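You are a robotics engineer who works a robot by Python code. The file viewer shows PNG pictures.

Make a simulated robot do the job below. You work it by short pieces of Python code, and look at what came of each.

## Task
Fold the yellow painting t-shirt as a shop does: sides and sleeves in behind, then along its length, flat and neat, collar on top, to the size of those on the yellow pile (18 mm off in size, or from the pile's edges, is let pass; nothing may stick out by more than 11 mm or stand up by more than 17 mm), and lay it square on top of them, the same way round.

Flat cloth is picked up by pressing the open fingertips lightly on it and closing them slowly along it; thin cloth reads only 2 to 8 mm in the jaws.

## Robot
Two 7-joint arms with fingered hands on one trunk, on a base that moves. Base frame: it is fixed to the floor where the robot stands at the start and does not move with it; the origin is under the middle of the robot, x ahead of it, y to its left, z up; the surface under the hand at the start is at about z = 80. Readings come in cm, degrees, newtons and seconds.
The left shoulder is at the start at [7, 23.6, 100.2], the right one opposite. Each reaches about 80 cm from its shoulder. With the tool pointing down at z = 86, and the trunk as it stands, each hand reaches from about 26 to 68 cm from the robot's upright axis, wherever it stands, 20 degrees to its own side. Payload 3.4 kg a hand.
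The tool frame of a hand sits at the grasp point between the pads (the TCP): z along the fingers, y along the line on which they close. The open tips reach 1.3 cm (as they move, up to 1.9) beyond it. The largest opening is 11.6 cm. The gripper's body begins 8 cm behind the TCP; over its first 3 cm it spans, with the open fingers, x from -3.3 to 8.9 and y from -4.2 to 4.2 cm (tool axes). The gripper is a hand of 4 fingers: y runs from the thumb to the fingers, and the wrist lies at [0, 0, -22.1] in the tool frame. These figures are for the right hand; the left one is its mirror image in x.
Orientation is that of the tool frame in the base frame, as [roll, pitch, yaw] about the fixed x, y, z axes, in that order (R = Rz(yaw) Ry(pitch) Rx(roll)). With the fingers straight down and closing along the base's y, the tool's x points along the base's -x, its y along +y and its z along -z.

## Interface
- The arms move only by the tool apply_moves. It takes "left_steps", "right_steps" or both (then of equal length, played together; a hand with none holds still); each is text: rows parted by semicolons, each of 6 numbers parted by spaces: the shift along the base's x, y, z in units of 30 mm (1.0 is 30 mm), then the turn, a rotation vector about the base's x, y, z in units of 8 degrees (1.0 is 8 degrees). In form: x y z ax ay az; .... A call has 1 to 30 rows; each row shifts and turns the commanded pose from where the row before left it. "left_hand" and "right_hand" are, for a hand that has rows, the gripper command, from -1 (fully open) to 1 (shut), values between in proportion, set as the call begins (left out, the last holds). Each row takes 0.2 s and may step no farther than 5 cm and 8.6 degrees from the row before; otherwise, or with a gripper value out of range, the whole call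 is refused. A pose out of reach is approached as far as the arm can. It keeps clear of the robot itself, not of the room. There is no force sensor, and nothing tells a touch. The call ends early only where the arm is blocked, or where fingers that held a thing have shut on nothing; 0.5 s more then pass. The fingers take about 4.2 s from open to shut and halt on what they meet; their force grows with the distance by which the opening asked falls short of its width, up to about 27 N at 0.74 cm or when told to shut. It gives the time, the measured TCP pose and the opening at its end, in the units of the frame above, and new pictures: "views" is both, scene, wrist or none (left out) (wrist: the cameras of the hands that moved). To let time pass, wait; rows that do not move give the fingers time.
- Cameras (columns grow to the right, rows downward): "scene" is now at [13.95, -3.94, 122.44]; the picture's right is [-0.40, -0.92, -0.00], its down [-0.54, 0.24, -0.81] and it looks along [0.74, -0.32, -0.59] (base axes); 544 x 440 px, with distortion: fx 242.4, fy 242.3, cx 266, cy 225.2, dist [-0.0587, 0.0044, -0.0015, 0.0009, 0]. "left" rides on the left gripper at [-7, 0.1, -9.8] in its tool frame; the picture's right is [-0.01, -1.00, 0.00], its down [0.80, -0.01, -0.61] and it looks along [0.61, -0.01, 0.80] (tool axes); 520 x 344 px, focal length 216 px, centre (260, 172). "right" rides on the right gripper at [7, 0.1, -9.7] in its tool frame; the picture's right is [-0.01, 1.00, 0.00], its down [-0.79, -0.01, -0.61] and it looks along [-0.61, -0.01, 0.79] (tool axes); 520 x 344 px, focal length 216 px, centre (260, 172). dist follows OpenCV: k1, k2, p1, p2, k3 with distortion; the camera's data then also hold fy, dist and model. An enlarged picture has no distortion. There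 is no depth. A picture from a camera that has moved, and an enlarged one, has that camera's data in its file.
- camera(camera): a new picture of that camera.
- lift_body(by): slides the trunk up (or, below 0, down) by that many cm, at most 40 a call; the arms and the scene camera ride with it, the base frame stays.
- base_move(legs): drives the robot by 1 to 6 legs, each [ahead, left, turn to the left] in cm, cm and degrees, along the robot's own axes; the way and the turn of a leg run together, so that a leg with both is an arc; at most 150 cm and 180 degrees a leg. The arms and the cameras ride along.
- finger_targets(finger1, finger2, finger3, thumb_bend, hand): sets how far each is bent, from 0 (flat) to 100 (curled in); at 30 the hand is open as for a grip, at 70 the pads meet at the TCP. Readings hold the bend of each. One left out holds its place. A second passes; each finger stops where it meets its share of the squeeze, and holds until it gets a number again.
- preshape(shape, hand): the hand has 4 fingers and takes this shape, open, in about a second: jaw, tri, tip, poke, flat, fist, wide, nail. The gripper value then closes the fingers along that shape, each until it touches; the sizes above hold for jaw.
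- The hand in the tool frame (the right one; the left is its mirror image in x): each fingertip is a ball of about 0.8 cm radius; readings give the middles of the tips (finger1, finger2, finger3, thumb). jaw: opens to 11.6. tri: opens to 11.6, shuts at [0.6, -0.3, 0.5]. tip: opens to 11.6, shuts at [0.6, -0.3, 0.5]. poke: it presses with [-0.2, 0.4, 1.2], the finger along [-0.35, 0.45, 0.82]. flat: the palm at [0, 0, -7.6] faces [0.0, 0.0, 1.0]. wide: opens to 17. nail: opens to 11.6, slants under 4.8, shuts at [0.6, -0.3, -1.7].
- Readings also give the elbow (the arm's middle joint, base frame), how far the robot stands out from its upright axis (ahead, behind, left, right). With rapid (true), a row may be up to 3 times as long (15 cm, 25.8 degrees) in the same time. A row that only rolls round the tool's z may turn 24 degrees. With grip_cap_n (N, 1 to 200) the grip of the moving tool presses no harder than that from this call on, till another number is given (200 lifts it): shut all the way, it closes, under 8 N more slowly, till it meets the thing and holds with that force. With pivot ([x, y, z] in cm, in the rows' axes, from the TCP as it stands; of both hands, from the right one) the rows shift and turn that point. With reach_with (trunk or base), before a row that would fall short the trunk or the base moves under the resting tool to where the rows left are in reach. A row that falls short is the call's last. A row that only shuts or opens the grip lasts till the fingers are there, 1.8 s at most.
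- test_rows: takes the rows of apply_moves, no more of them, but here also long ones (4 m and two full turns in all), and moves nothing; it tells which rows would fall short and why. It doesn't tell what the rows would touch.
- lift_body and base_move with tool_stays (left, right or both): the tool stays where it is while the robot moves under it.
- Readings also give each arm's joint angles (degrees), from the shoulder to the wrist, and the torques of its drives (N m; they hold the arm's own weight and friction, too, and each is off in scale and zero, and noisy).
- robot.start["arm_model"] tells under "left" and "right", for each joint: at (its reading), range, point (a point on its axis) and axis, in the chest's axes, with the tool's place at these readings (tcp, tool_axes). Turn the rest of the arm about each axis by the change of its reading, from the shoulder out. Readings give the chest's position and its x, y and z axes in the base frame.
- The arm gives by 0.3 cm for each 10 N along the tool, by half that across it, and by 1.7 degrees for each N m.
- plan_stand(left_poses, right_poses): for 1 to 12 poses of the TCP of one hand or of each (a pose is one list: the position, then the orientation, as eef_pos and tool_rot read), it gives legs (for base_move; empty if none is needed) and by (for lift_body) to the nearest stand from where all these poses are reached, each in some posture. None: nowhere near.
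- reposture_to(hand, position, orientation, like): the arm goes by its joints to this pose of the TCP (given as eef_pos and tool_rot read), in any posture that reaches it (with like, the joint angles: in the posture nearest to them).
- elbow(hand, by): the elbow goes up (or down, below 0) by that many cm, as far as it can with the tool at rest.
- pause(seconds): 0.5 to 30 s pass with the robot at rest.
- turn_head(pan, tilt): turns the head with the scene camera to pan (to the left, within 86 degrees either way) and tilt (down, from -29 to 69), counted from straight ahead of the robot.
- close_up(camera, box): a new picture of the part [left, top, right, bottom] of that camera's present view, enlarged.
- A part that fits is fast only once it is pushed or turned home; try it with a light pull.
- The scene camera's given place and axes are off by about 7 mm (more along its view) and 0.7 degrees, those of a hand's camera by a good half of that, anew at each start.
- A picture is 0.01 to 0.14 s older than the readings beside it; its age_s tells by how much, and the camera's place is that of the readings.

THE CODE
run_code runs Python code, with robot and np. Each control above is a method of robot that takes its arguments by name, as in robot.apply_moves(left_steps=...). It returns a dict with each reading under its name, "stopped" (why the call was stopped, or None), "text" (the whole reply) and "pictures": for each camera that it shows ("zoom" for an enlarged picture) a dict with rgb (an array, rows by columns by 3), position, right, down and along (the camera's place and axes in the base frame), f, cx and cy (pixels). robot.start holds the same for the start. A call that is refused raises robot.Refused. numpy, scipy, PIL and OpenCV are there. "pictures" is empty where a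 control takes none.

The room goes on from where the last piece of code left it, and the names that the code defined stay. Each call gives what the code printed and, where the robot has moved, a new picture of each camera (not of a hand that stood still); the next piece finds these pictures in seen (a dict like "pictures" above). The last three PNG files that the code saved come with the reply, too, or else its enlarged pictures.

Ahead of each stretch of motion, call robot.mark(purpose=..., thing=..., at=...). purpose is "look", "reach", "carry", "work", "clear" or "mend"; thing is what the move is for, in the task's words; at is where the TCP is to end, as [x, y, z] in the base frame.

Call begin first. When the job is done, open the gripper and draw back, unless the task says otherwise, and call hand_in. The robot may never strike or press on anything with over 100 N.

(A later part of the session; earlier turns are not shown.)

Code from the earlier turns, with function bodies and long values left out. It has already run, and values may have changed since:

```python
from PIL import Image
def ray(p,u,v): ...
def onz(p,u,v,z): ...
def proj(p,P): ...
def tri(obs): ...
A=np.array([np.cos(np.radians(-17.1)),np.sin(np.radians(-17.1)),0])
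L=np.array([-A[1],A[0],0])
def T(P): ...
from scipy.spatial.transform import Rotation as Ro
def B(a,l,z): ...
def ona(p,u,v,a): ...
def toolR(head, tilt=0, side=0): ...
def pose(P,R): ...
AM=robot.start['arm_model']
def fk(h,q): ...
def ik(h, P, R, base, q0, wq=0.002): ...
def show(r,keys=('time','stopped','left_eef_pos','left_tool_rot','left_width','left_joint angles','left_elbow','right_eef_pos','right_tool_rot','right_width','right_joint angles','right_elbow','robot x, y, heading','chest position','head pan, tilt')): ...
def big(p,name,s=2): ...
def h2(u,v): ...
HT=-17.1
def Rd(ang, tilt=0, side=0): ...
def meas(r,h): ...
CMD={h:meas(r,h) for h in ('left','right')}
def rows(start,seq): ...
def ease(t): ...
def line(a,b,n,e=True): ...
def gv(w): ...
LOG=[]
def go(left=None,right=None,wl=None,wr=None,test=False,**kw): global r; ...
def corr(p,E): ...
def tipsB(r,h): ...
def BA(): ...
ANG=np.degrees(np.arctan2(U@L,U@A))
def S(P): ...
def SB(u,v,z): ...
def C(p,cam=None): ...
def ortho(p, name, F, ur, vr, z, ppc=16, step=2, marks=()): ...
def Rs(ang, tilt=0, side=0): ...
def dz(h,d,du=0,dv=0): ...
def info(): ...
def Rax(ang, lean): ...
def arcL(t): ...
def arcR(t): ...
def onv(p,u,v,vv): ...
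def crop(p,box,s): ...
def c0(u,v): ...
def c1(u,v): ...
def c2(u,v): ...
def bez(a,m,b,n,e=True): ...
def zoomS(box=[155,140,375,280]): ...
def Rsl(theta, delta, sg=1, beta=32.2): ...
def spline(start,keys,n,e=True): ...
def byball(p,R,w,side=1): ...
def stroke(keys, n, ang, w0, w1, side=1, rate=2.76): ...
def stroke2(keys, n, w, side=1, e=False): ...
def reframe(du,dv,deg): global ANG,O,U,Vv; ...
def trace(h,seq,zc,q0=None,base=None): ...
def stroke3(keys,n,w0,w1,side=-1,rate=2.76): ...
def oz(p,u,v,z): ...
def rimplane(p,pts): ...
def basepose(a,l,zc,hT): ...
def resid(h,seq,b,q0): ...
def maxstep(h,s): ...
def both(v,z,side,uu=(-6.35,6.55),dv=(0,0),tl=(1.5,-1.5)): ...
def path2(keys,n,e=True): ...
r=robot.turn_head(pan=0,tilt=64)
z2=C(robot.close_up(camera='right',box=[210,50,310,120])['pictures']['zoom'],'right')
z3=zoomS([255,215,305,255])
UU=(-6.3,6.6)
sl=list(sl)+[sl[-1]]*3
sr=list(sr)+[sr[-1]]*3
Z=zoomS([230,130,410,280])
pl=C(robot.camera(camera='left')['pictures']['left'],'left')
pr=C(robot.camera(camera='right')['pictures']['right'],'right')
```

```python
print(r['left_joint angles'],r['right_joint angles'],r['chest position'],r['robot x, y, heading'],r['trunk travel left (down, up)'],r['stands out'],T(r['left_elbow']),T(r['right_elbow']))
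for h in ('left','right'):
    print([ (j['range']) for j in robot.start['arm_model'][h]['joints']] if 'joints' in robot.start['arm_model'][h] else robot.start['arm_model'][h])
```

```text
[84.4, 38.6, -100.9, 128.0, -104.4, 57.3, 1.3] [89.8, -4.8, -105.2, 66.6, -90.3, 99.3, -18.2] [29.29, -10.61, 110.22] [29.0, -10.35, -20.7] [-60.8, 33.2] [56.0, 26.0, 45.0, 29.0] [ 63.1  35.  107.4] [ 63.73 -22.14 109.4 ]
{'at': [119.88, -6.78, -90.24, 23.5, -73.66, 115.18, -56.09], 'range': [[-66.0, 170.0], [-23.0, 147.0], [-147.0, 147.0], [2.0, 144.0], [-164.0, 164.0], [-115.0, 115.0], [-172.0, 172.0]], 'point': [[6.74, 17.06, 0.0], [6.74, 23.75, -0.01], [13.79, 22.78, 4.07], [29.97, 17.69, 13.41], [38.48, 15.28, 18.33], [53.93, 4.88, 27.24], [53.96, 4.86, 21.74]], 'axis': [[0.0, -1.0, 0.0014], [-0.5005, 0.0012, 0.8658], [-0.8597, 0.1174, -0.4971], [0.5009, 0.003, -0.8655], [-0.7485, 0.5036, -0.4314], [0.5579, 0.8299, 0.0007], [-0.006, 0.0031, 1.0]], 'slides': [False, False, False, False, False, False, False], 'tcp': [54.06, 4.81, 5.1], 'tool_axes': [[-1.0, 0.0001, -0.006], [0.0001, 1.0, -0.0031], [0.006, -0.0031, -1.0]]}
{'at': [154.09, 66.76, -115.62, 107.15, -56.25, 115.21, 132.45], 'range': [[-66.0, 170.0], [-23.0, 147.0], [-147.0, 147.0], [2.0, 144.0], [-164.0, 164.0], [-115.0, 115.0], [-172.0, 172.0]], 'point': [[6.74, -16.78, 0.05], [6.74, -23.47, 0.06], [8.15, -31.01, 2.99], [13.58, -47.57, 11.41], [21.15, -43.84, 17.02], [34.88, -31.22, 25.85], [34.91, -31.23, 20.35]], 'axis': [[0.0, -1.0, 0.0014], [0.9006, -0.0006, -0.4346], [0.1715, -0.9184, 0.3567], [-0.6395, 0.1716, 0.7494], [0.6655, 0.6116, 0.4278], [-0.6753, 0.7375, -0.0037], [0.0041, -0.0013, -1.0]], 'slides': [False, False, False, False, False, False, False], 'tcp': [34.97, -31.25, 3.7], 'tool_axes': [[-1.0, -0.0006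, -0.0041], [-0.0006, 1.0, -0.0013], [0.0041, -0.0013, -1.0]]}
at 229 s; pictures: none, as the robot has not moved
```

```python
AC=68.9
def pile(l,z,lam,ac=AC,yaw=0,half=6.45,dl=(0,0)):
    Rz=Ro.from_euler('z',yaw,degrees=True)
    c=B(ac,l,z);e=Rz.apply(A);f=Rz.apply(L)
    return (c-half*e+dl[0]*f,Rz*Rd(90,1.5,lam)),(c+half*e+dl[1]*f,Rz*Rd(270,-1.5,lam))
def keysP(l1,l2): return [pile(99,104.5,l1),pile(94.5,103.5,l1),pile(85,94.5,(l1+l2)/2),pile(76,86.5,l2),pile(72.3,85.5,l2),pile(68,88,l2)]
import time,itertools
t0=time.time();res=[]
qL=np.array(r['left_joint angles']);qR=np.array(r['right_joint angles'])
lo,hi=np.array(AM['left']['range']).T
for (a,l,hT,zc) in itertools.product([28],[38,45],[20,30,40],[105,115,125]):
    b=basepose(a,l,zc,hT);K=keysP(68,48)
    mL,qsL=resid('left',[k[0] for k in K],b,qL);mR,qsR=resid('right',[k[1] for k in K],b,qR)
    print(a,l,hT,zc,round(mL,2),round(mR,2),'L',np.round(qsL[0]),np.round(qsL[4]),'R',np.round(qsR[0]),np.round(qsR[4]))
print(time.time()-t0)
```

```text
28 38 20 105 0.0 11.14 L [ 134.   53. -131.  105. -131.  104.  -73.] [ 107.   25. -116.  113. -104.  110.  -27.] R [ 95. -22. -90.  35. -63.  17. -25.] [  95.    7. -107.   70.  -63.   30.  -21.]
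28 38 20 115 0.0 11.16 L [ 127.   49. -141.  107. -133.   98.  -58.] [  96.   20. -123.  107. -113.  103.  -21.] R [ 84. -22. -90.  36. -68.  14. -30.] [  82.    4. -107.   62.  -65.   25.  -29.]
28 38 20 125 0.0 12.27 L [ 115.   43. -146.  102. -135.   92.  -44.] [  83.   14. -129.   93. -121.   95.  -19.] R [ 74. -22. -90.  34. -68.  11. -38.] [  65.   -4. -100.   40.  -61.   26.  -52.]
28 38 30 105 0.0 6.47 L [ 129.   33. -130.   93. -123.   96.  -71.] [ 108.   10. -116.  103. -103.  105.  -33.] R [ 96. -22. -90.  21. -55.  24. -34.] [ 107.   20. -122.   85.  -57.   19.  -15.]
28 38 30 115 0.0 6.36 L [ 121.   31. -136.   95. -127.   92.  -58.] [  96.    6. -122.   96. -112.   99.  -28.] R [ 86. -22. -90.  21. -54.  19. -42.] [  96.   16. -127.   78.  -51.   10.  -26.]
28 38 30 125 0.0 7.54 L [ 109.   26. -141.   90. -131.   88.  -47.] [  82.    1. -128.   82. -120.   93.  -26.] R [ 76. -22. -90.  20. -50.  14. -54.] [  77.   12. -120.   62.  -44.   10.  -47.]
28 38 40 105 0.0 2.71 L [ 123.   17. -125.   79. -120.   90.  -74.] [ 107.   -3. -114.   91. -105.  102.  -40.] R [ 95. -18. -74.  11. -67.  33. -38.] [  93.   43. -102.   98.  -93.   32.    7.]
28 38 40 115 0.0 2.44 L [ 115.   15. -131.   81. -124.   87.  -62.] [  94.   -7. -121.   85. -113.   97.  -36.] R [ 85. -18. -71.  11. -67.  27. -48.] [  79.   40. -102.   91. -103.   24.    6.]
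28 38 40 125 0.0 9.89 L [ 104.   11. -136.   76. -129.   84.  -53.] [  79.  -12. -128.   70. -121.   90.  -35.] R [ 75. -18. -72.  11. -60.  21. -61.] [ 61.  -3. -65.   3. -61.  54. -83.]
28 45 20 105 0.0 5.17 L [ 136.   45. -130.  111. -122.  111.  -64.] [ 108.   11. -115.  108.  -95.  110.  -19.] R [ 97. -22. -90.  31. -52.  25. -35.] [ 105.   19. -118.   88.  -53.   22.  -25.]
28 45 20 115 0.0 5.02 L [ 127.   41. -139.  113. -124.  105.  -49.] [  94.    8. -121.  102. -106.  106.  -15.] R [ 86. -22. -90.  31. -54.  21. -43.] [  93.   15. -121.   81.  -52.   15.  -34.]
28 45 20 125 0.0 6.11 L [ 115.   34. -145.  108. -127.   99.  -36.] [  81.    2. -127.   88. -114.   99.  -15.] R [ 74. -22. -90.  30. -52.  16. -55.] [  75.   11. -116.   65.  -48.   15.  -52.]
28 45 30 105 0.0 1.1 L [ 131.   28. -126.   99. -118.  104.  -65.] [ 107.   -1. -112.   98.  -98.  109.  -27.] R [ 98. -22. -89.  13. -46.  37. -43.] [ 114.   32. -129.  100.  -57.   15.  -16.]
28 45 30 115 0.0 0.76 L [ 122.   25. -133.  101. -121.  100.  -51.] [  94.   -5. -120.   91. -107.  104.  -23.] R [ 87. -22. -88.  14. -44.  31. -54.] [ 102.   27. -134.   94.  -48.    5.  -31.]
28 45 30 125 0.0 1.85 L [ 110.   20. -138.   96. -125.   96.  -41.] [  79.   -9. -127.   77. -116.   97.  -23.] R [ 76. -22. -89.  13. -37.  24. -69.] [  82.   25. -126.   80.  -39.    4.  -54.]
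28 45 40 105 0.0 0.0 L [ 126.   13. -122.   87. -116.   98.  -68.] [ 106.  -13. -111.   87. -100.  106.  -35.] R [ 91.   4. -73.  47. -85.  36. -16.] [ 80.  58. -87. 112. -99.  39.   4.]
28 45 40 115 0.0 0.0 L [ 117.   11. -128.   89. -120.   95.  -56.] [  92.  -17. -119.   80. -109.  101.  -32.] R [ 80.   6. -75.  50. -88.  28. -19.] [  67.   54.  -88.  105. -108.   29.    2.]
28 45 40 125 0.0 0.0 L [ 105.    6. -134.   83. -125.   92.  -47.] [  76.  -21. -127.   65. -118.   95.  -32.] R [ 69.   2. -71.  42. -81.  23. -39.] [  53.   47.  -86.   91. -109.   20.   -8.]
8.424309015274048
at 229 s; pictures: none, as the robot has not moved
```

```python
def margin(qs):
    q=np.array(qs);return np.round(np.minimum(q-lo,hi-q).min(0))
for (a,l,hT,zc) in itertools.product([28,30.5],[42,44],[37,41,45],[110]):
    b=basepose(a,l,zc,hT);K=keysP(68,48)
    mL,qsL=resid('left',[k[0] for k in K],b,qL);mR,qsR=resid('right',[k[1] for k in K],b,qR)
    print(a,l,hT,zc,round(mL,2),round(mR,2),'L',margin(qsL),'R',margin(qsR))
# old pictures of the floor near the bin
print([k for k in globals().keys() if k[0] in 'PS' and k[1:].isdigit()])
```

```text
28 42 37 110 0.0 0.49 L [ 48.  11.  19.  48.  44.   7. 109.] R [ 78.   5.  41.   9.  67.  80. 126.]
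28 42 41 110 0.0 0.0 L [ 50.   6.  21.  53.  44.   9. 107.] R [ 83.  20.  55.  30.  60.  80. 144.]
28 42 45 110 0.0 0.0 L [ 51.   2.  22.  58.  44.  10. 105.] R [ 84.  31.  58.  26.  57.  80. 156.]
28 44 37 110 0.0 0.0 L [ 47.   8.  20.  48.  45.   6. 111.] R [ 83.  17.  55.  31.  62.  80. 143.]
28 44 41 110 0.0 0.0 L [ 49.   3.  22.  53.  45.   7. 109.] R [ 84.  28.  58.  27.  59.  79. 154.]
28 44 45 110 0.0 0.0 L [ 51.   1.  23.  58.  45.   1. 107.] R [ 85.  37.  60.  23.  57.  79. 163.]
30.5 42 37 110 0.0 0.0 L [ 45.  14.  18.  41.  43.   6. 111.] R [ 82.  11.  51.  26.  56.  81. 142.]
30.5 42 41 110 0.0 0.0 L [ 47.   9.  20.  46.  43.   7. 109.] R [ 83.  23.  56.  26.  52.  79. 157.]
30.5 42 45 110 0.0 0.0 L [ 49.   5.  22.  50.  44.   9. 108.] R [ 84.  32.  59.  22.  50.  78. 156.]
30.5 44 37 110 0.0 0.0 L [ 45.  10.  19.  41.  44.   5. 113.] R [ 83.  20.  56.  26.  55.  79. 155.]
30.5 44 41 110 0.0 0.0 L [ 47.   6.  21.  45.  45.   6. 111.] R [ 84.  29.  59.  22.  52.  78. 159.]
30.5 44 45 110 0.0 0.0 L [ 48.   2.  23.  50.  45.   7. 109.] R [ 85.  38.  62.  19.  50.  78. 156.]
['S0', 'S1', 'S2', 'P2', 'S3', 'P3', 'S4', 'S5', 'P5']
at 229 s; pictures: none, as the robot has not moved
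```

```python
cl,cr=CMD['left'][0],CMD['right'][0];c0=T((cl+cr)/2);print(c0,ANG)
def lift_path(ae,le,ze,lam,yaw):
    return path2([(0.12,pile(c0[1]+0.2,85.0,-24,ac=c0[0]-0.2,yaw=ANG)),(0.42,pile(c0[1]+4,94,-18,ac=c0[0]-5.0,yaw=ANG)),(0.72,pile(c0[1]+.6*(le-c0[1]),104,(lam-18)/2+3,ac=ae+.3,yaw=(ANG+yaw)/2)),(1,pile(le,ze,lam,ac=ae,yaw=yaw))],26)
for args in [(63.5,10,112.5,5,-8),(63.5,14,112.5,15,-15)]:
    sl,sr=lift_path(*args);print(args,maxstep('left',sl),maxstep('right',sr));t=go(sl,sr,test=True)
    b=basepose(30.8,-1.3,110.2,-3.6)
    for h,s,q in (('left',sl,qL),('right',sr,qR)):
        m,qs=resid(h,s[3::4]+[s[-1]],b,q);print(h,round(m,2),np.round(qs[-1]),margin(qs))
for zc in (114,118,122):
    b=basepose(30,42,zc,40);K=keysP(68,48)
    mL,qsL=resid('left',[k[0] for k in K],b,qL);mR,qsR=resid('right',[k[1] for k in K],b,qR)
    print(zc,round(mL,2),round(mR,2),'L',margin(qsL),'R',margin(qsR))
```

```text
[70.34 -4.44 81.85] -4.016333756046987
(63.5, 10, 112.5, 5, -8) (np.float64(1.8968428031863895), np.float64(2.4360315268895847)) (np.float64(1.8968910089934), np.float64(2.4360315268895847))
every row is in reach
left fingertips at the last pose, as now bent (base frame): [[59.8, -6.6, 112.1], [56.3, -5.1, 112.0], [55.5, -6.7, 111.8], [59.0, -8.4, 112.0]]
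right fingertips at the last pose, as now bent (base frame): [[70.5, -14.1, 111.9], [67.5, -11.5, 112.0], [68.2, -10.0, 112.3], [71.2, -12.4, 112.0]]
left 0.0 [123.  42. -69. 123. -45. 113.  -1.] [ 47.  62.  49.   4.  64.   2. 165.]
right 0.0 [115. -11. -73.  60. -70. 107.  -7.] [ 55.  12.  43.  58.  75.   8. 153.]
(63.5, 14, 112.5, 15, -15) (np.float64(2.1661915635511093), np.float64(3.3710800168491994)) (np.float64(2.0327431957824875), np.float64(3.3710800168491994))
every row is in reach
left fingertips at the last pose, as now bent (base frame): [[61.3, -2.3, 112.2], [58.1, -0.4, 112.1], [57.2, -1.8, 111.6], [60.3, -3.9, 111.7]]
right fingertips at the last pose, as now bent (base frame): [[71.1, -11.0, 111.6], [68.5, -8.0, 111.9], [69.3, -6.7, 112.6], [72.0, -9.4, 112.0]]
left 0.0 [142.  48. -87. 127. -43. 114. -19.] [ 28.  62.  49.   5.  64.   1. 153.]
right 0.0 [113.  -8. -71.  67. -73.  97.   3.] [ 57.  15.  43.  65.  75.   9. 153.]
114 0.0 0.0 L [ 51.   8.  17.  47.  42.   9. 114.] R [ 87.  20.  56.  30.  50.  83. 149.]
118 0.0 0.0 L [ 55.   7.  15.  50.  40.  11. 119.] R [ 91.  19.  58.  34.  47.  86. 143.]
122 0.0 0.0 L [ 59.   5.  13.  52.  38.  13. 122.] R [ 96.  16.  60.  30.  45.  88. 133.]
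at 229 s; pictures: scene
```

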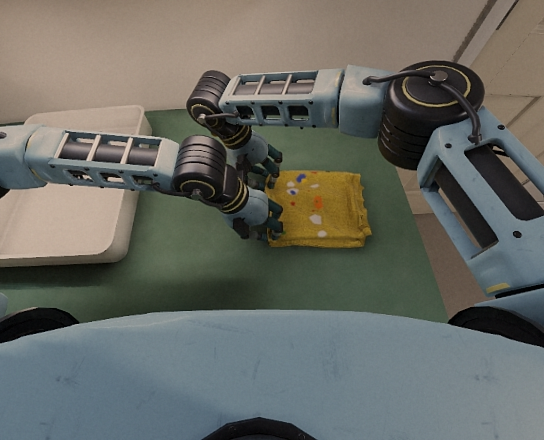

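```python
SL,SR=path2([(0.16,pile(c0[1]+0.1,84.8,-24,ac=c0[0]-0.2,yaw=ANG)),(0.55,pile(c0[1]+1.8,93,-17,ac=c0[0]-4.6,yaw=ANG)),(1,pile(5,102.5,-2,ac=63.8,yaw=-8))],22)
print(maxstep('left',SL),maxstep('right',SR));t=go(SL,SR,test=True)
if 'every row is in reach' in t['text']:
    robot.mark(purpose='carry',thing='yellow painting t-shirt',at=list(map(float,SL[-1][0])))
    go(SL[:11],SR[:11],views='none')
    Z=zoomS([190,130,410,310]);big(Z,'z.png')
    pl=C(robot.camera(camera='left')['pictures']['left'],'left');pr=C(robot.camera(camera='right')['pictures']['right'],'right')
    big(pl,'l.png');big(pr,'r.png')
```

```text
(np.float64(1.5471749836395365), np.float64(2.010567601449899)) (np.float64(1.547385779306505), np.float64(2.010567601449899))
every row is in reach
left fingertips at the last pose, as now bent (base frame): [[58.6, -11.6, 102.1], [55.1, -10.0, 102.0], [54.3, -11.7, 101.9], [57.8, -13.3, 102.1]]
right fingertips at the last pose, as now bent (base frame): [[69.3, -19.0, 102.1], [66.3, -16.4, 102.1], [67.0, -14.9, 102.2], [70.0, -17.4, 102.0]]
left T [59.66 -2.71 91.94] err [ 0.05 -0.07  0.  ] rot err [-0.21  0.    0.05] w 0.21 bend [71.0, 71.0, 66.0, 68.0]
right T [72.5  -3.59 91.99] err [ 0.03 -0.06  0.05] rot err [-0.06  0.1   0.08] w 0.0 bend [64.0, 71.0, 68.0, 70.0]
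at 232 s; pictures: scene, right, left, z.png, l.png, r.png
```

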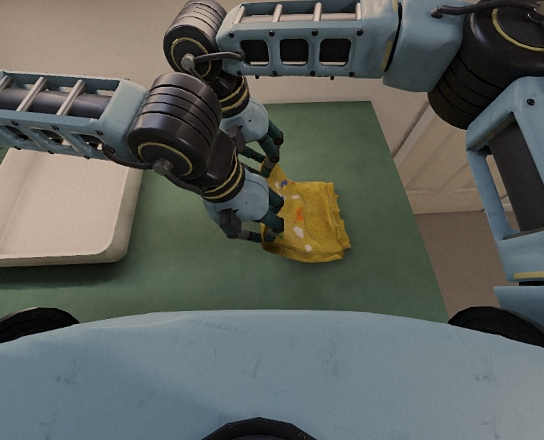

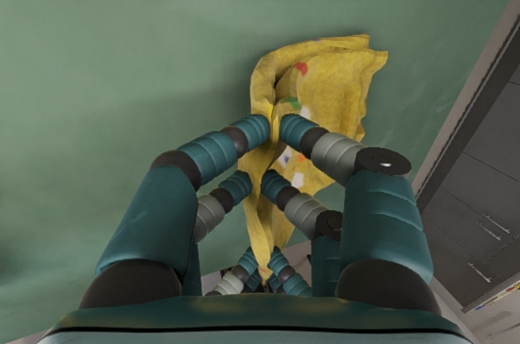

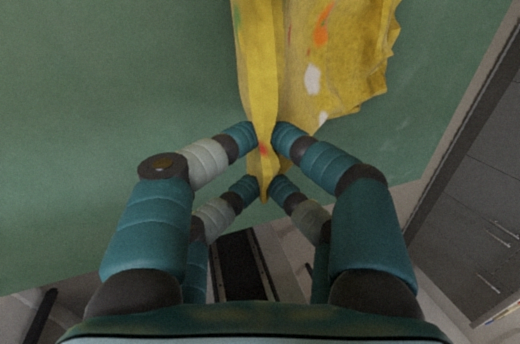

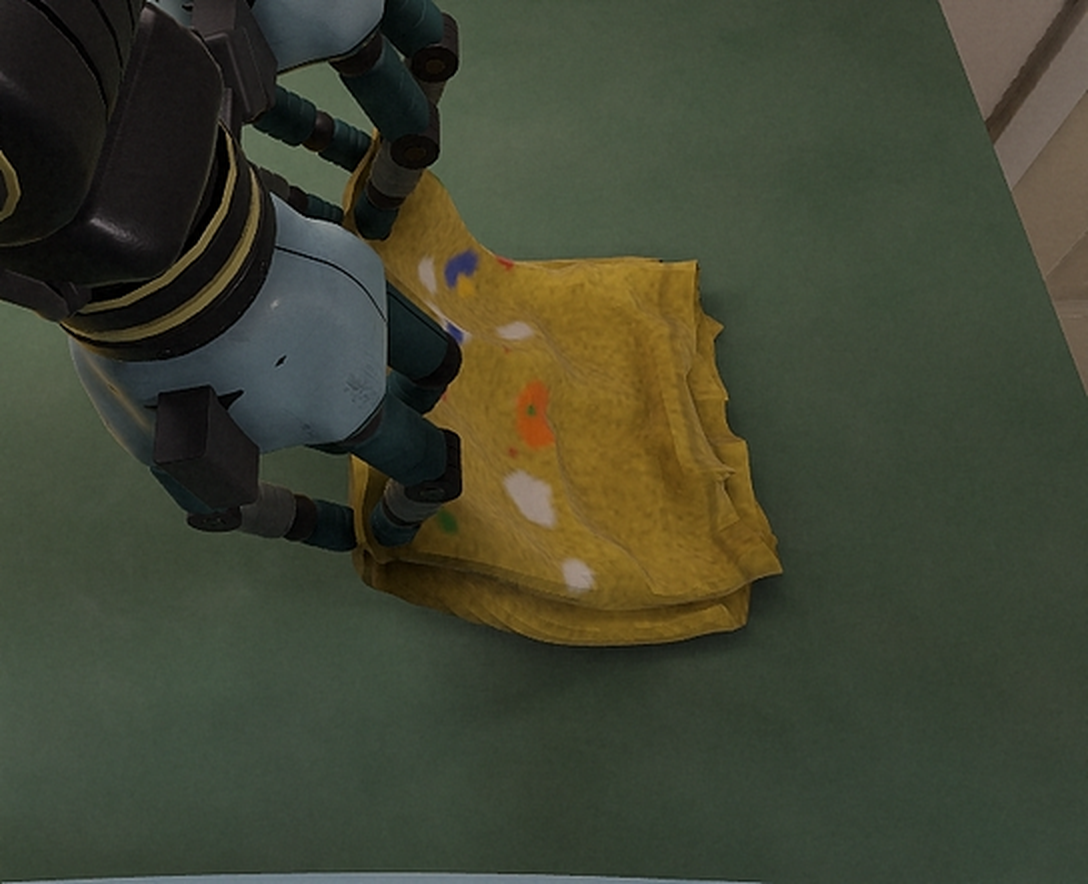

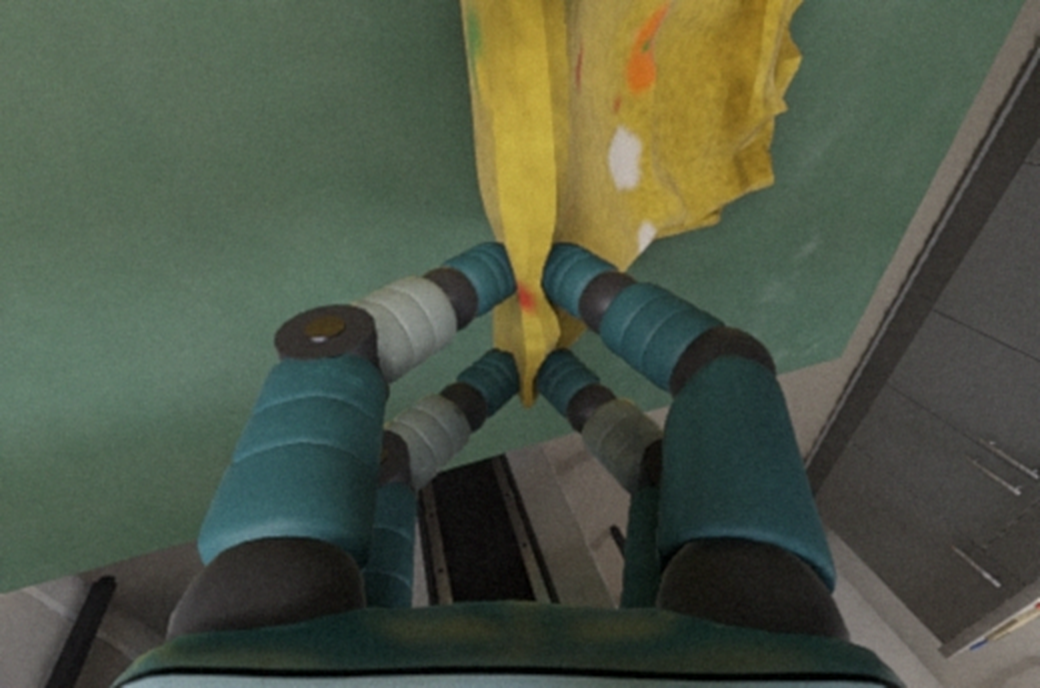

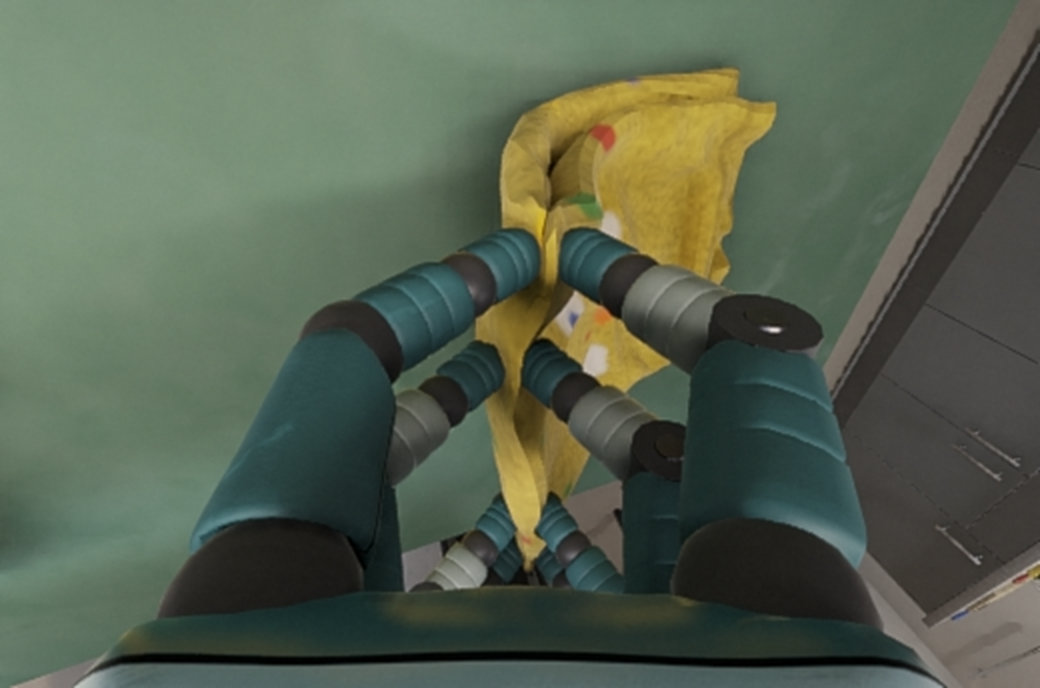

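```python
print(r['time'],T(CMD['left'][0]),T(CMD['right'][0]),T(SL[10][0]),T(SR[10][0]),len(SL))
c=robot.camera(camera='scene');print(c.get('time'),c['text'][:400])
```

```text
231.9 [59.61 -2.64 91.94] [72.47 -3.53 91.94] [59.61 -2.64 91.94] [72.47 -3.53 91.94] 22
None taken
at 235 s; pictures: none, as the robot has not moved
```

```python
robot.mark(purpose='carry',thing='yellow painting t-shirt',at=list(map(float,SL[-1][0]+[0,0,10])))
go(SL[11:],SR[11:],views='none')
if not r['stopped']:
    r=robot.lift_body(by=10);print(r['stopped'],r['chest position'])
    for h in ('left','right'): CMD[h]=(CMD[h][0]+[0,0,10],CMD[h][1]);print(T(meas(r,h)[0]),T(CMD[h][0]),r[h+'_width'])
sc=C(robot.camera(camera='scene')['pictures']['scene'],'scene')
pl=C(robot.camera(camera='left')['pictures']['left'],'left');pr=C(robot.camera(camera='right')['pictures']['right'],'right')
big(sc,'z.png');big(pl,'l.png');big(pr,'r.png')
```

```text
left T [ 57.46   5.9  102.54] err [ 0.04 -0.    0.04] rot err [-0.14  0.4  -0.06] w 0.25 bend [70.0, 71.0, 67.0, 67.0]
right T [ 70.24   4.07 102.52] err [ 0.05 -0.03  0.02] rot err [-0.05  0.13  0.16] w 0.0 bend [65.0, 71.0, 68.0, 70.0]
None [29.33, -10.53, 120.08]
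[ 57.36   5.95 112.54] [ 57.41   5.9  112.5 ] 0.25
[ 69.81   4.16 111.71] [ 70.19   4.1  112.5 ] 0.0
at 239 s; pictures: scene, right, left, z.png, l.png, r.png
```

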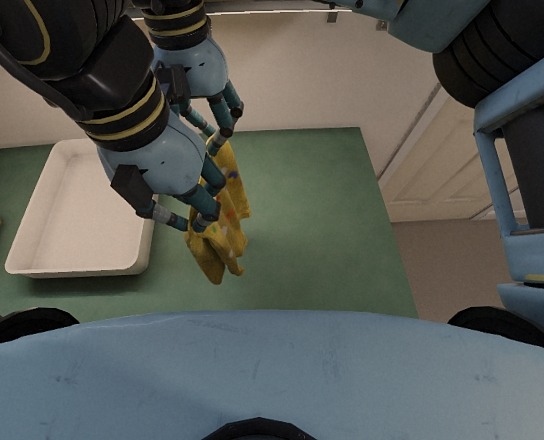

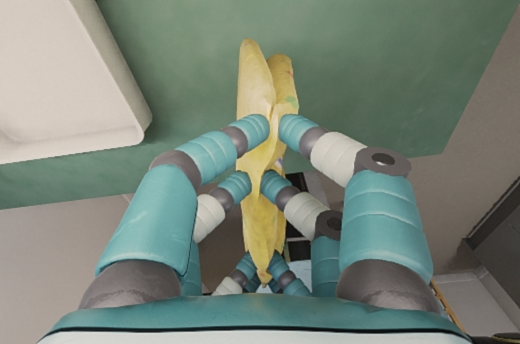

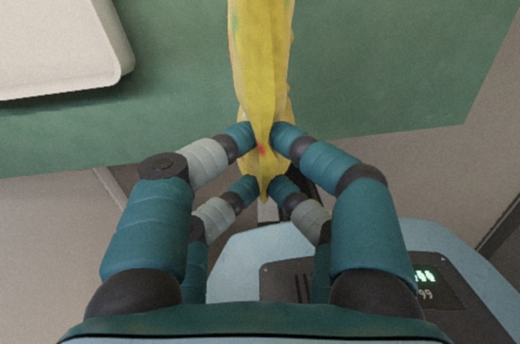

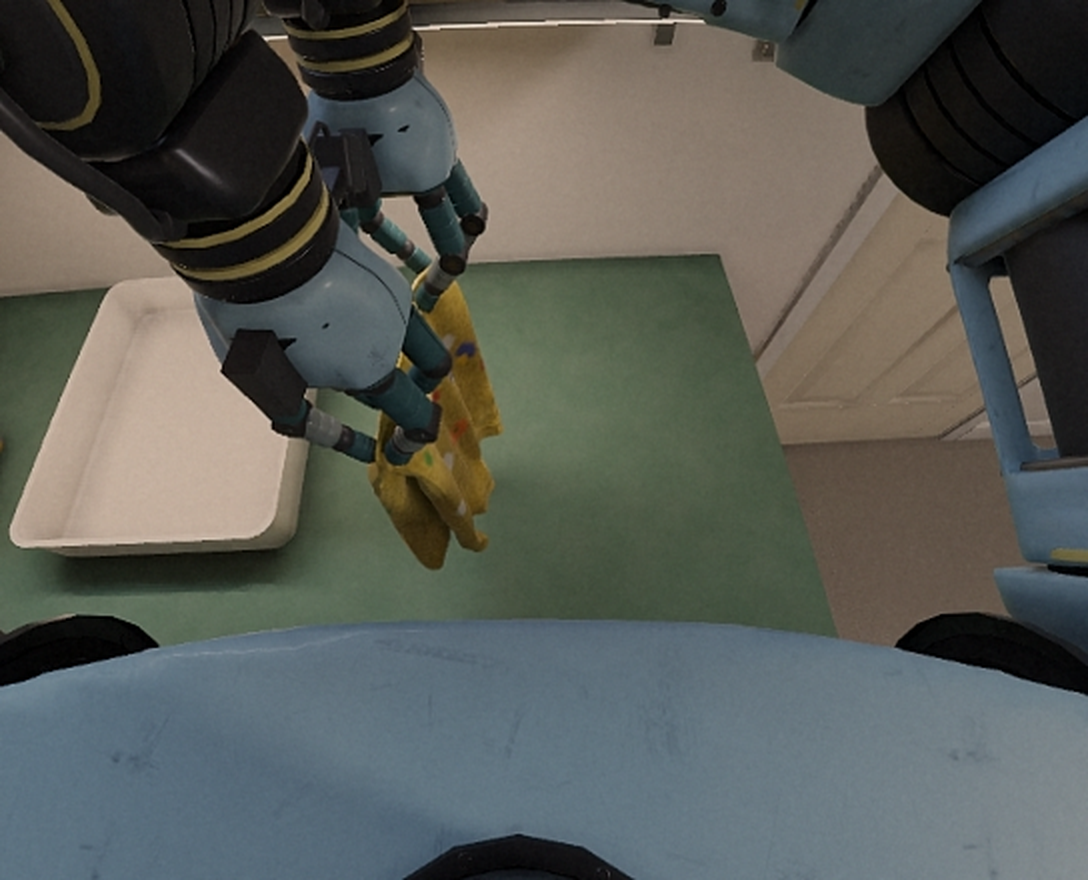

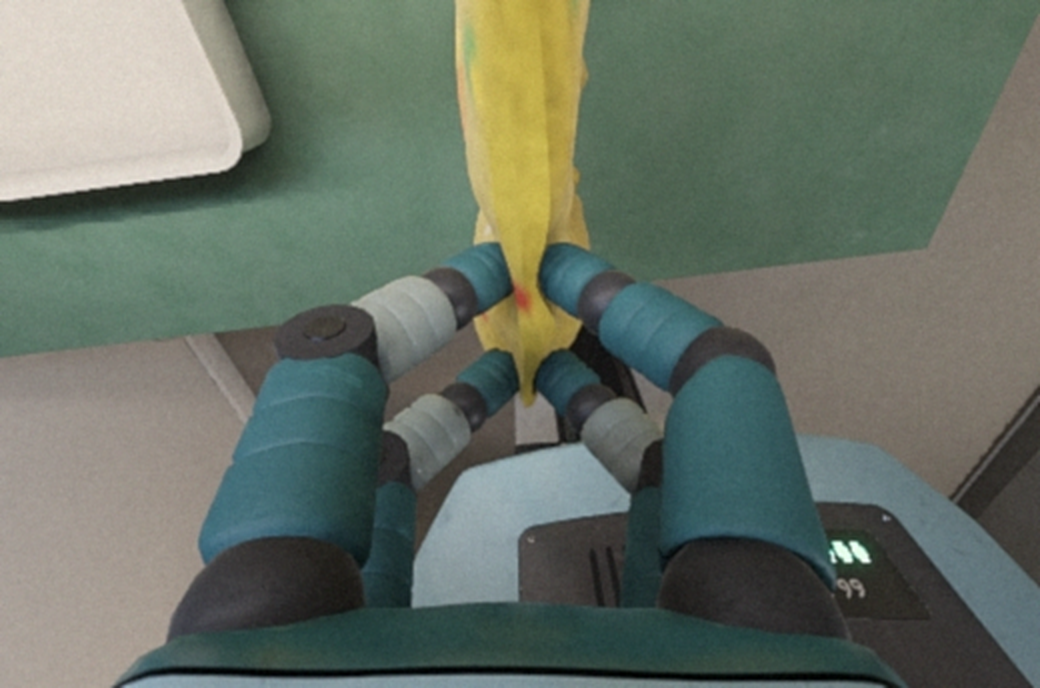

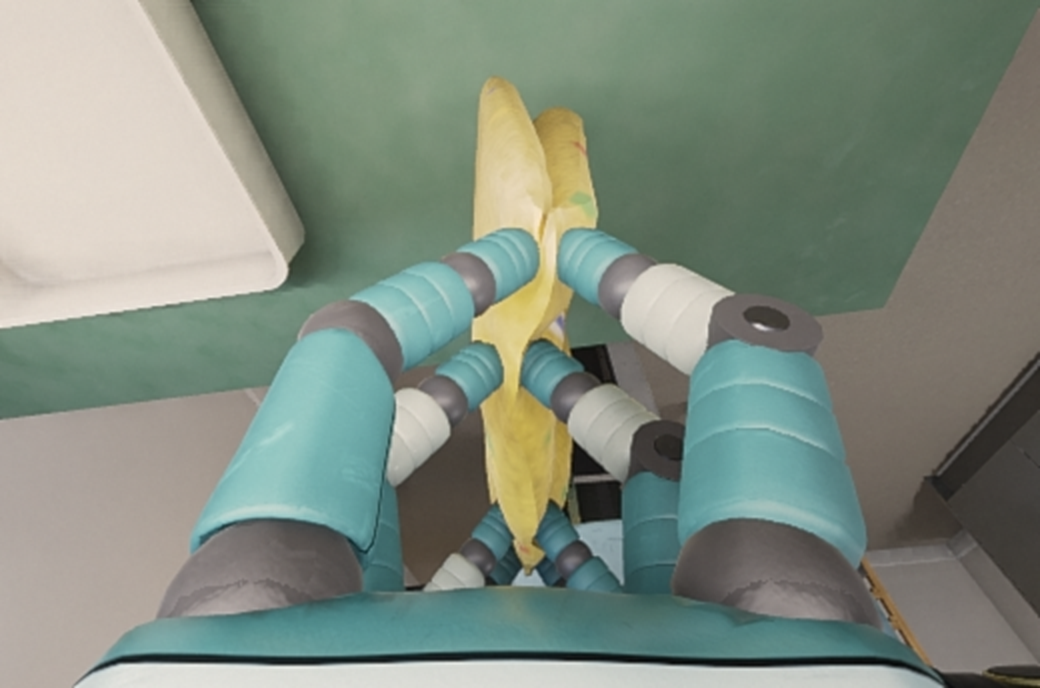

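```python
print(r['text'])
m=meas(r,'right');print((m[1]*CMD['right'][1].inv()).as_rotvec(degrees=True),T(pr['position']))
print(LOG[-1]['right_joint torques'],r['right_joint torques'],LOG[-1]['right_joint angles'],r['right_joint angles'])
z=zoomS([120,0,260,110]);big(z,'z.png')
```

```text
time: 239.3
left_eef_pos: [56.57, -11.18, 112.54]
left_tool_rot: [-177.8, 1.2, 155.0]
left_width: 0.25
left_shape: jaw
left_bend: [71.0, 71.0, 67.0, 67.0]
left_fingertips: [[-1.93, 0.68, 0.46], [1.91, 0.43, 0.47], [1.89, -1.3, 0.58], [-1.87, -1.21, 0.44]]
left_joint angles: [113.3, 41.9, -76.2, 135.7, -58.1, 94.9, 3.4]
left_joint torques: [7.59, -0.74, 4.34, -3.74, -0.05, 0.12, -0.14]
left_elbow: [68.4, 17.2, 129.5]
right_eef_pos: [67.95, -16.55, 111.71]
right_tool_rot: [177.9, 3.3, -25.0]
right_width: 0.0
right_shape: jaw
right_bend: [65.0, 71.0, 68.0, 70.0]
right_fingertips: [[1.86, 1.52, 0.4], [-1.91, 0.56, 0.47], [-1.91, -1.16, 0.26], [1.76, -0.19, 0.48]]
right_joint angles: [108.3, -0.2, -84.9, 80.2, -69.6, 100.0, -2.8]
right_joint torques: [20.7, 5.75, 12.08, -6.67, -2.72, -0.17, -0.08]
right_elbow: [52.6, -41.5, 128.9]
trunk travel left (down, up): [-70.8, 23.2]
robot x, y, heading: [28.98, -10.34, -20.7]
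stands out: [49.0, 26.0, 47.0, 29.0]
chest position: [29.33, -10.53, 120.08]
chest axes: [[0.9362, -0.3515, -0.0021], [0.3515, 0.9362, -0.0012], [0.0023, 0.0004, 1.0]]
head pan, tilt: [0.0, 63.9]
[0.67 1.67 0.16] [ 77.34   3.62 121.18]
[12.67, 1.13, 6.16, -2.15, -0.16, -0.07, 0.04] [20.7, 5.75, 12.08, -6.67, -2.72, -0.17, -0.08] [109.1, -0.3, -84.2, 79.9, -70.6, 100.7, -2.8] [108.3, -0.2, -84.9, 80.2, -69.6, 100.0, -2.8]
at 243 s; pictures: z.png
```

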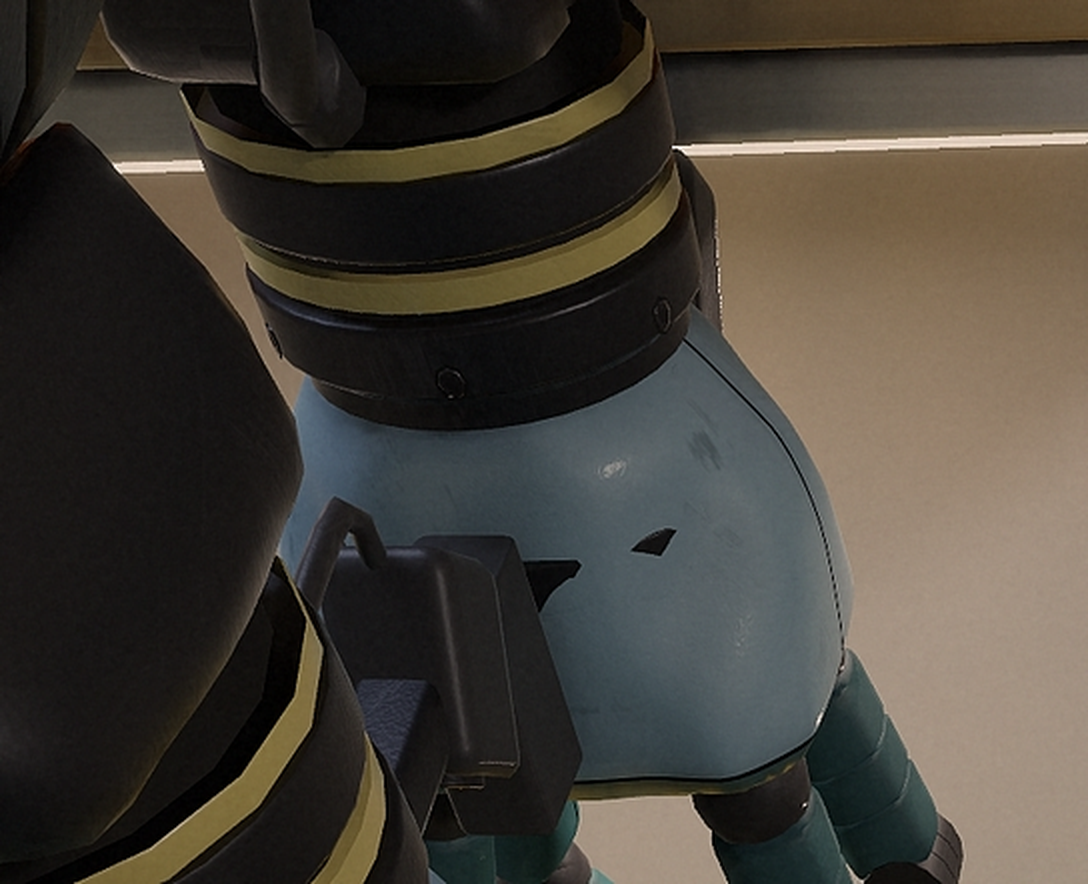

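```python
sl,sr=path2([(0.3,pile(5,110.9,-2,ac=63.4,yaw=-8)),(0.7,pile(4.5,111.2,-2,ac=60.3,yaw=-8)),(1,pile(4.3,112.7,-2,ac=59.8,yaw=-8))],9)
t=go(sl,sr,test=True)
if 'every row is in reach' not in t['text']:
    sl,sr=path2([(1,pile(5,110.9,-2,ac=63.0,yaw=-8))],3)
robot.mark(purpose='mend',thing='yellow painting t-shirt (free the right hand from the lamp)',at=list(map(float,sr[-1][0])))
go(sl,sr,views='none');print(r['right_joint torques'],r['left_joint angles'])
z=zoomS([130,170,330,330]);big(z,'z.png')
```

```text
every row is in reach
left fingertips at the last pose, as now bent (base frame): [[54.6, -11.0, 112.3], [51.1, -9.5, 112.2], [50.3, -11.2, 112.1], [53.8, -12.7, 112.4]]
right fingertips at the last pose, as now bent (base frame): [[65.3, -18.5, 112.3], [62.3, -15.9, 112.3], [63.0, -14.5, 112.4], [65.9, -16.8, 112.2]]
left T [ 53.44   5.15 112.73] err [ 0.03 -0.05  0.03] rot err [-0.01  0.22  0.05] w 0.25 bend [70.0, 71.0, 67.0, 67.0]
right T [ 66.23   3.33 112.71] err [ 0.04 -0.07  0.01] rot err [0.04 0.09 0.05] w 0.0 bend [65.0, 71.0, 68.0, 70.0]
[11.93, 1.23, 6.29, -2.31, -0.15, 0.11, 0.02] [115.4, 38.3, -72.9, 139.8, -53.8, 92.7, 11.6]
at 248 s; pictures: scene, right, left, z.png
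```

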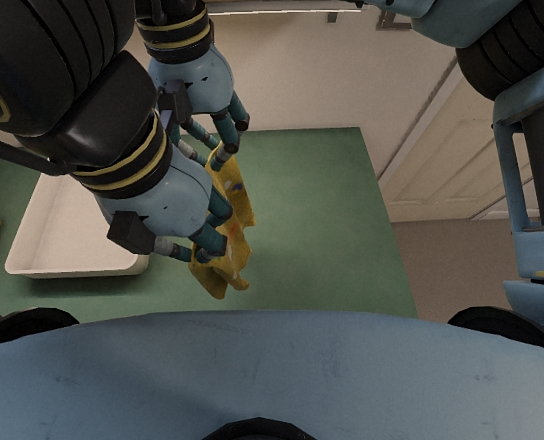

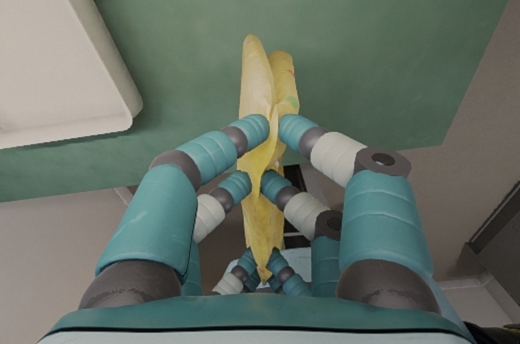

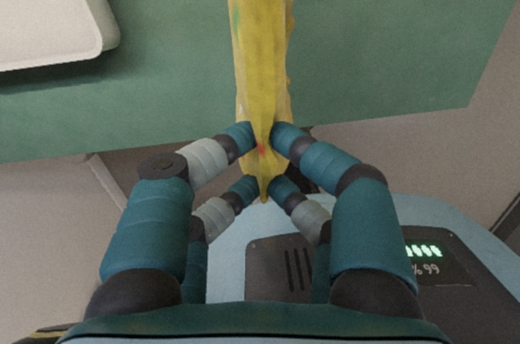

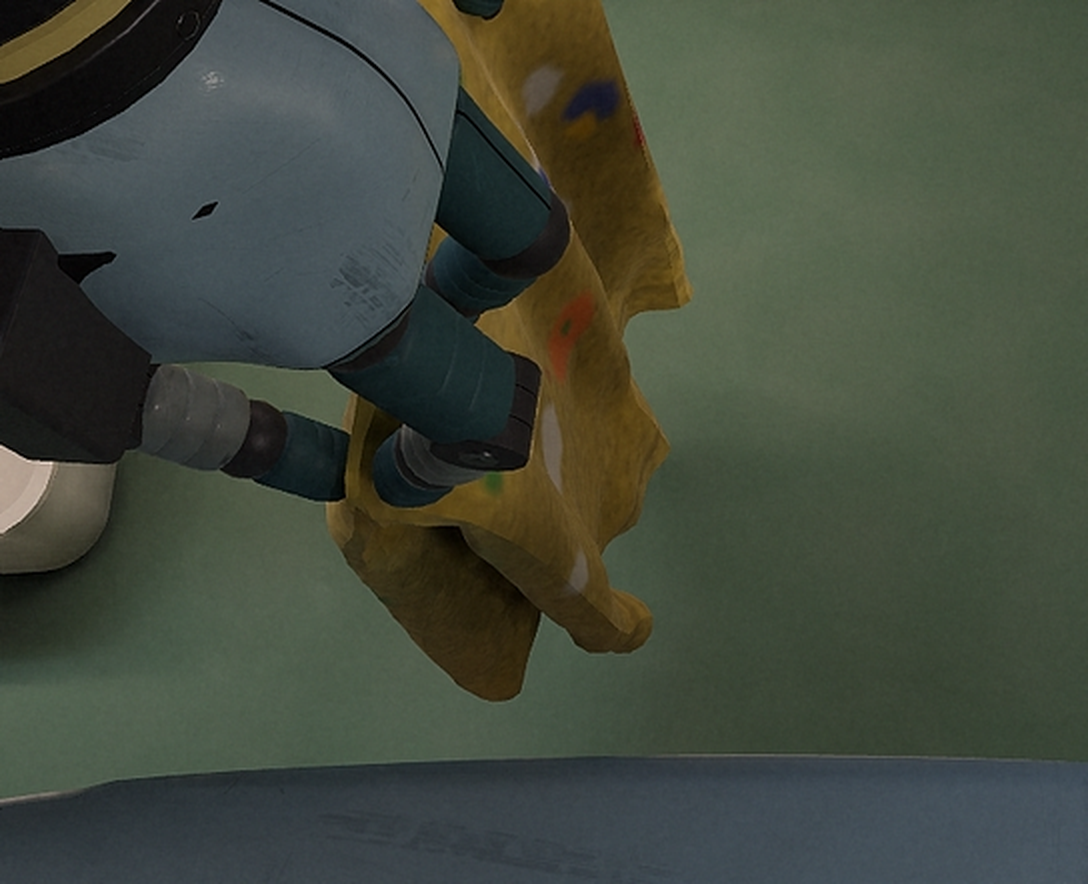

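```python
print(r['stands out'],T(r['left_elbow']),T(r['right_elbow']),r['robot x, y, heading'])
for n in ('S0','S1','S2','P2','S3','P3','S4','S5'):
    p=globals()[n];print(n,p['rgb'].shape,T(p['position']),np.round([p['along']@A,p['along']@L,p['along'][2]],2),round(p['f']))
ims=[Image.fromarray(globals()[n]['rgb']).resize((544,440)) for n in ('S1','S2','S3','S4','S5','S0')]
W=Image.new('RGB',(544*3,880))
for i,im in enumerate(ims): W.paste(im,(544*(i%3),440*(i//3)))
W.save('z.png')
```

```text
[45.0, 26.0, 45.0, 29.0] [ 60.76  35.12 130.8 ] [ 62.12 -25.77 129.9 ] [29.0, -10.34, -20.7]
Traceback (most recent call last):
  File "code106", line 3, in <module>
    p=globals()[n];print(n,p['rgb'].shape,T(p['position']),np.round([p['along']@A,p['along']@L,p['along'][2]],2),round(p['f']))
                           ~^^^^^^^
KeyError: 'rgb'
at 248 s; pictures: none, as the robot has not moved
```

```python
good=[]
for n in ('S0','S1','S2','P2','S3','P3','S4','S5'):
    p=globals()[n]
    if isinstance(p,dict) and 'rgb' not in p and 'scene' in p: p=p['scene']
    if isinstance(p,dict) and 'rgb' in p:
        print(n,p['rgb'].shape,T(p['position']),np.round([p['along']@A,p['along']@L,p['along'][2]],2),round(p['f']))
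        if p['f']<300: good.append(p)
ims=[Image.fromarray(p['rgb']).resize((544,440)) for p in good[:6]]
W=Image.new('RGB',(544*3,880))
for i,im in enumerate(ims): W.paste(im,(544*(i%3),440*(i//3)))
W.save('z.png')
```

```text
S0 (440, 544, 3) [ 14.49   0.34 122.44] [ 0.8  -0.09 -0.59] 242
S1 (440, 544, 3) [ 12.32   7.24 122.1 ] [ 0.61  0.5  -0.62] 242
S2 (440, 544, 3) [ 12.38   7.26 142.04] [ 0.61  0.5  -0.62] 242
P2 (442, 544, 3) [ 12.38   7.26 142.04] [ 0.61  0.5  -0.62] 1304
S3 (440, 544, 3) [ 28.34   3.1  142.14] [ 0.75  0.25 -0.62] 242
P3 (442, 544, 3) [ 28.34   3.1  142.14] [ 0.75  0.25 -0.62] 1227
S4 (440, 544, 3) [ 28.37   2.92 141.59] [ 0.75  0.25 -0.62] 242
S5 (440, 544, 3) [ 40.8    6.29 132.52] [ 0.39  0.75 -0.53] 242
at 248 s; pictures: z.png
```

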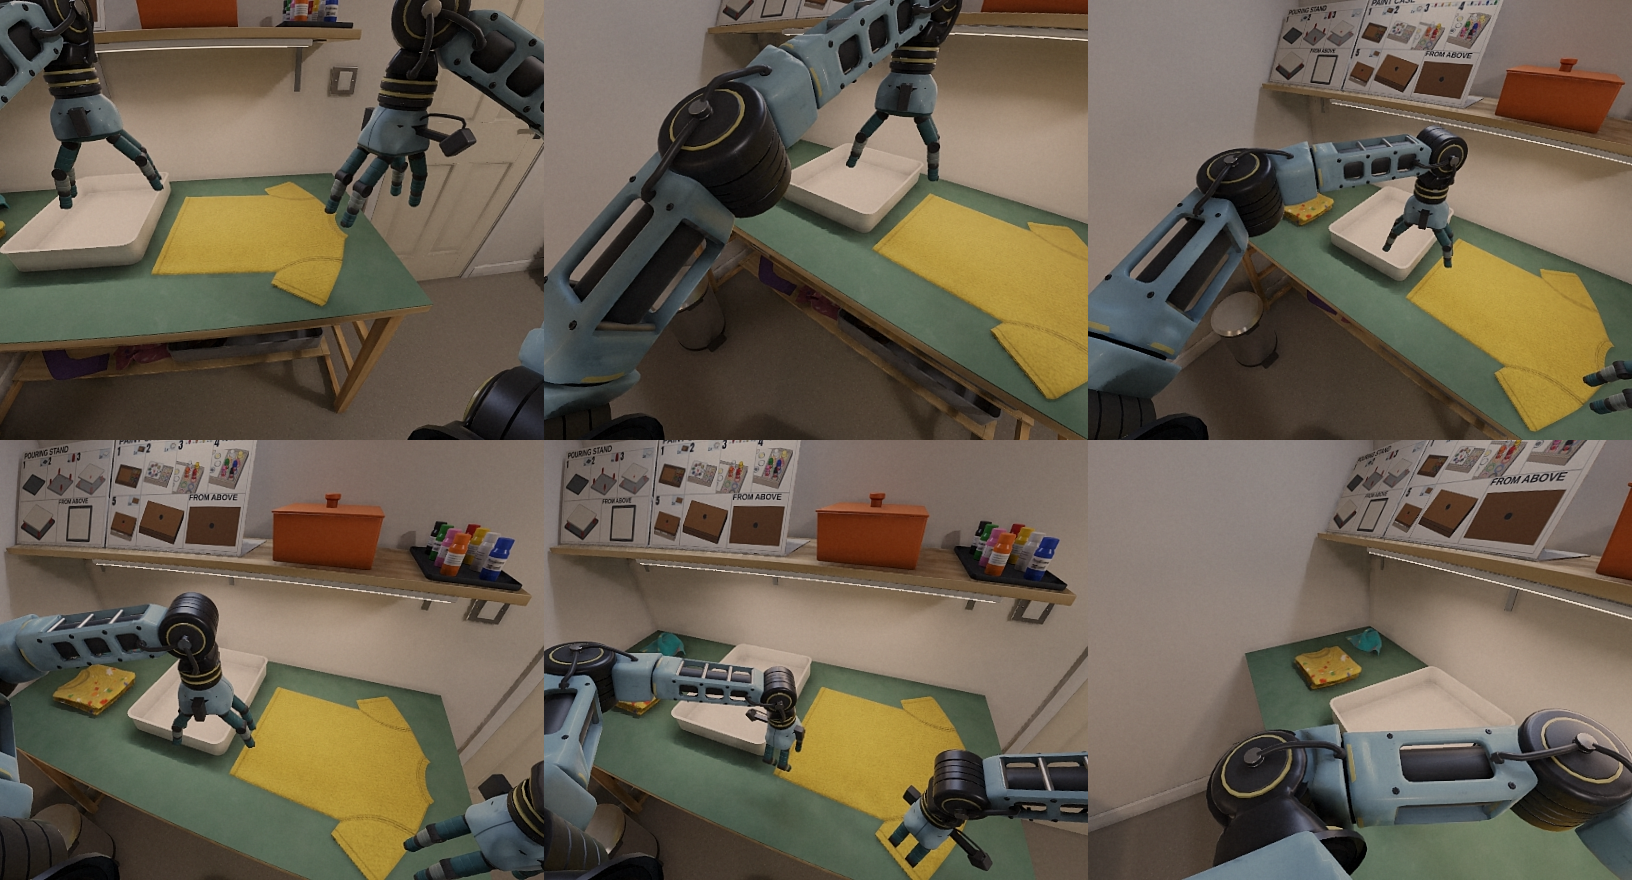

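```python
def ona(p,u,v,a):
    o,d=ray(p,u,v);o=T(o);d=np.array([d@A,d@L,d[2]]);return o+d*(a-o[0])/d[0]
for nm,q,aa in [('near shoulder',(497,700),(49.5,50.5,51.5)),('near hem',(625,652),(51,52,53)),('far hem',(690,300),(67,68,69)),('mid',(668,450),(58,60,62))]:
    print(nm,[ona(z,*h2(*q),a).round(1) for a in aa])
def baseT(r):
    x,y,h=r['robot x, y, heading'];t=T(np.array([x,y,0.]));return np.array([t[0],t[1],h-HT])
def leg(w0,w1):
    th=np.radians(w1[2]-w0[2]);d=np.array(w1[:2])-np.array(w0[:2]);m=np.radians(w0[2])+th/2
    k=(th/2)/np.sin(th/2) if abs(th)>1e-6 else 1
    return [float(k*(d[0]*np.cos(m)+d[1]*np.sin(m))),float(k*(-d[0]*np.sin(m)+d[1]*np.cos(m))),float(w1[2]-w0[2])]
W0=baseT(r);W1=(27.5,21,18);W2=(29.3,42.3,40)
print(W0,leg(W0,W1),leg(W1,W2))
for x in LOG[:400]:
    if 'robot x, y, heading' in x:
        v=x['robot x, y, heading']
        if 'last' not in dir() or np.abs(np.array(v)-last).max()>1: print(x['time'],v)
        last=np.array(v)
```

```text
near shoulder [array([49.5,  5.2, 95. ]), array([50.5,  6.3, 89. ]), array([51.5,  7.4, 83. ])]
near hem [array([51. ,  1.2, 93.8]), array([52. ,  1.6, 88.6]), array([53. ,  2. , 83.5])]
far hem [array([67. , -1.6, 87.9]), array([68. , -1.5, 85.9]), array([69. , -1.5, 83.9])]
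mid [array([58. , -0.6, 94.1]), array([60. , -0.4, 88.5]), array([62. , -0.1, 82.8])]
[30.76 -1.36 -3.6 ] [-0.4333266672274456, 22.722147655018045, 21.599999999999998] [11.97418376224207, 17.866295110591235, 22.0]
12.8 [13.74, -3.75, -20.6]
38.6 [29.21, -9.69, -20.4]
191.2 [32.39, -1.24, -20.3]
209.6 [29.0, -10.34, -20.7]
at 248 s; pictures: none, as the robot has not moved
```

```python
robot.mark(purpose='carry',thing='yellow painting t-shirt',at=list(map(float,B(48,65,112.7))))
r=robot.base_move(legs=[leg(W0,W1)]);print(r['stopped'],baseT(r),r['time'])
for h in ('left','right'): print(T(meas(r,h)[0]),r[h+'_width'],r[h+'_joint torques'],T(r[h+'_elbow']))
```

```text
None [27.74 20.35 18.  ] 250.6
[ 46.12  35.36 112.74] 0.25 [5.64, -0.97, 3.59, -4.64, -0.01, -0.04, -0.08] [ 42.12  65.79 130.8 ]
[ 58.64  38.37 112.72] 0.0 [11.55, 2.32, 6.11, -2.42, -0.21, 0.05, -0.06] [ 65.57   9.61 129.9 ]
at 251 s; pictures: scene, right, left
```

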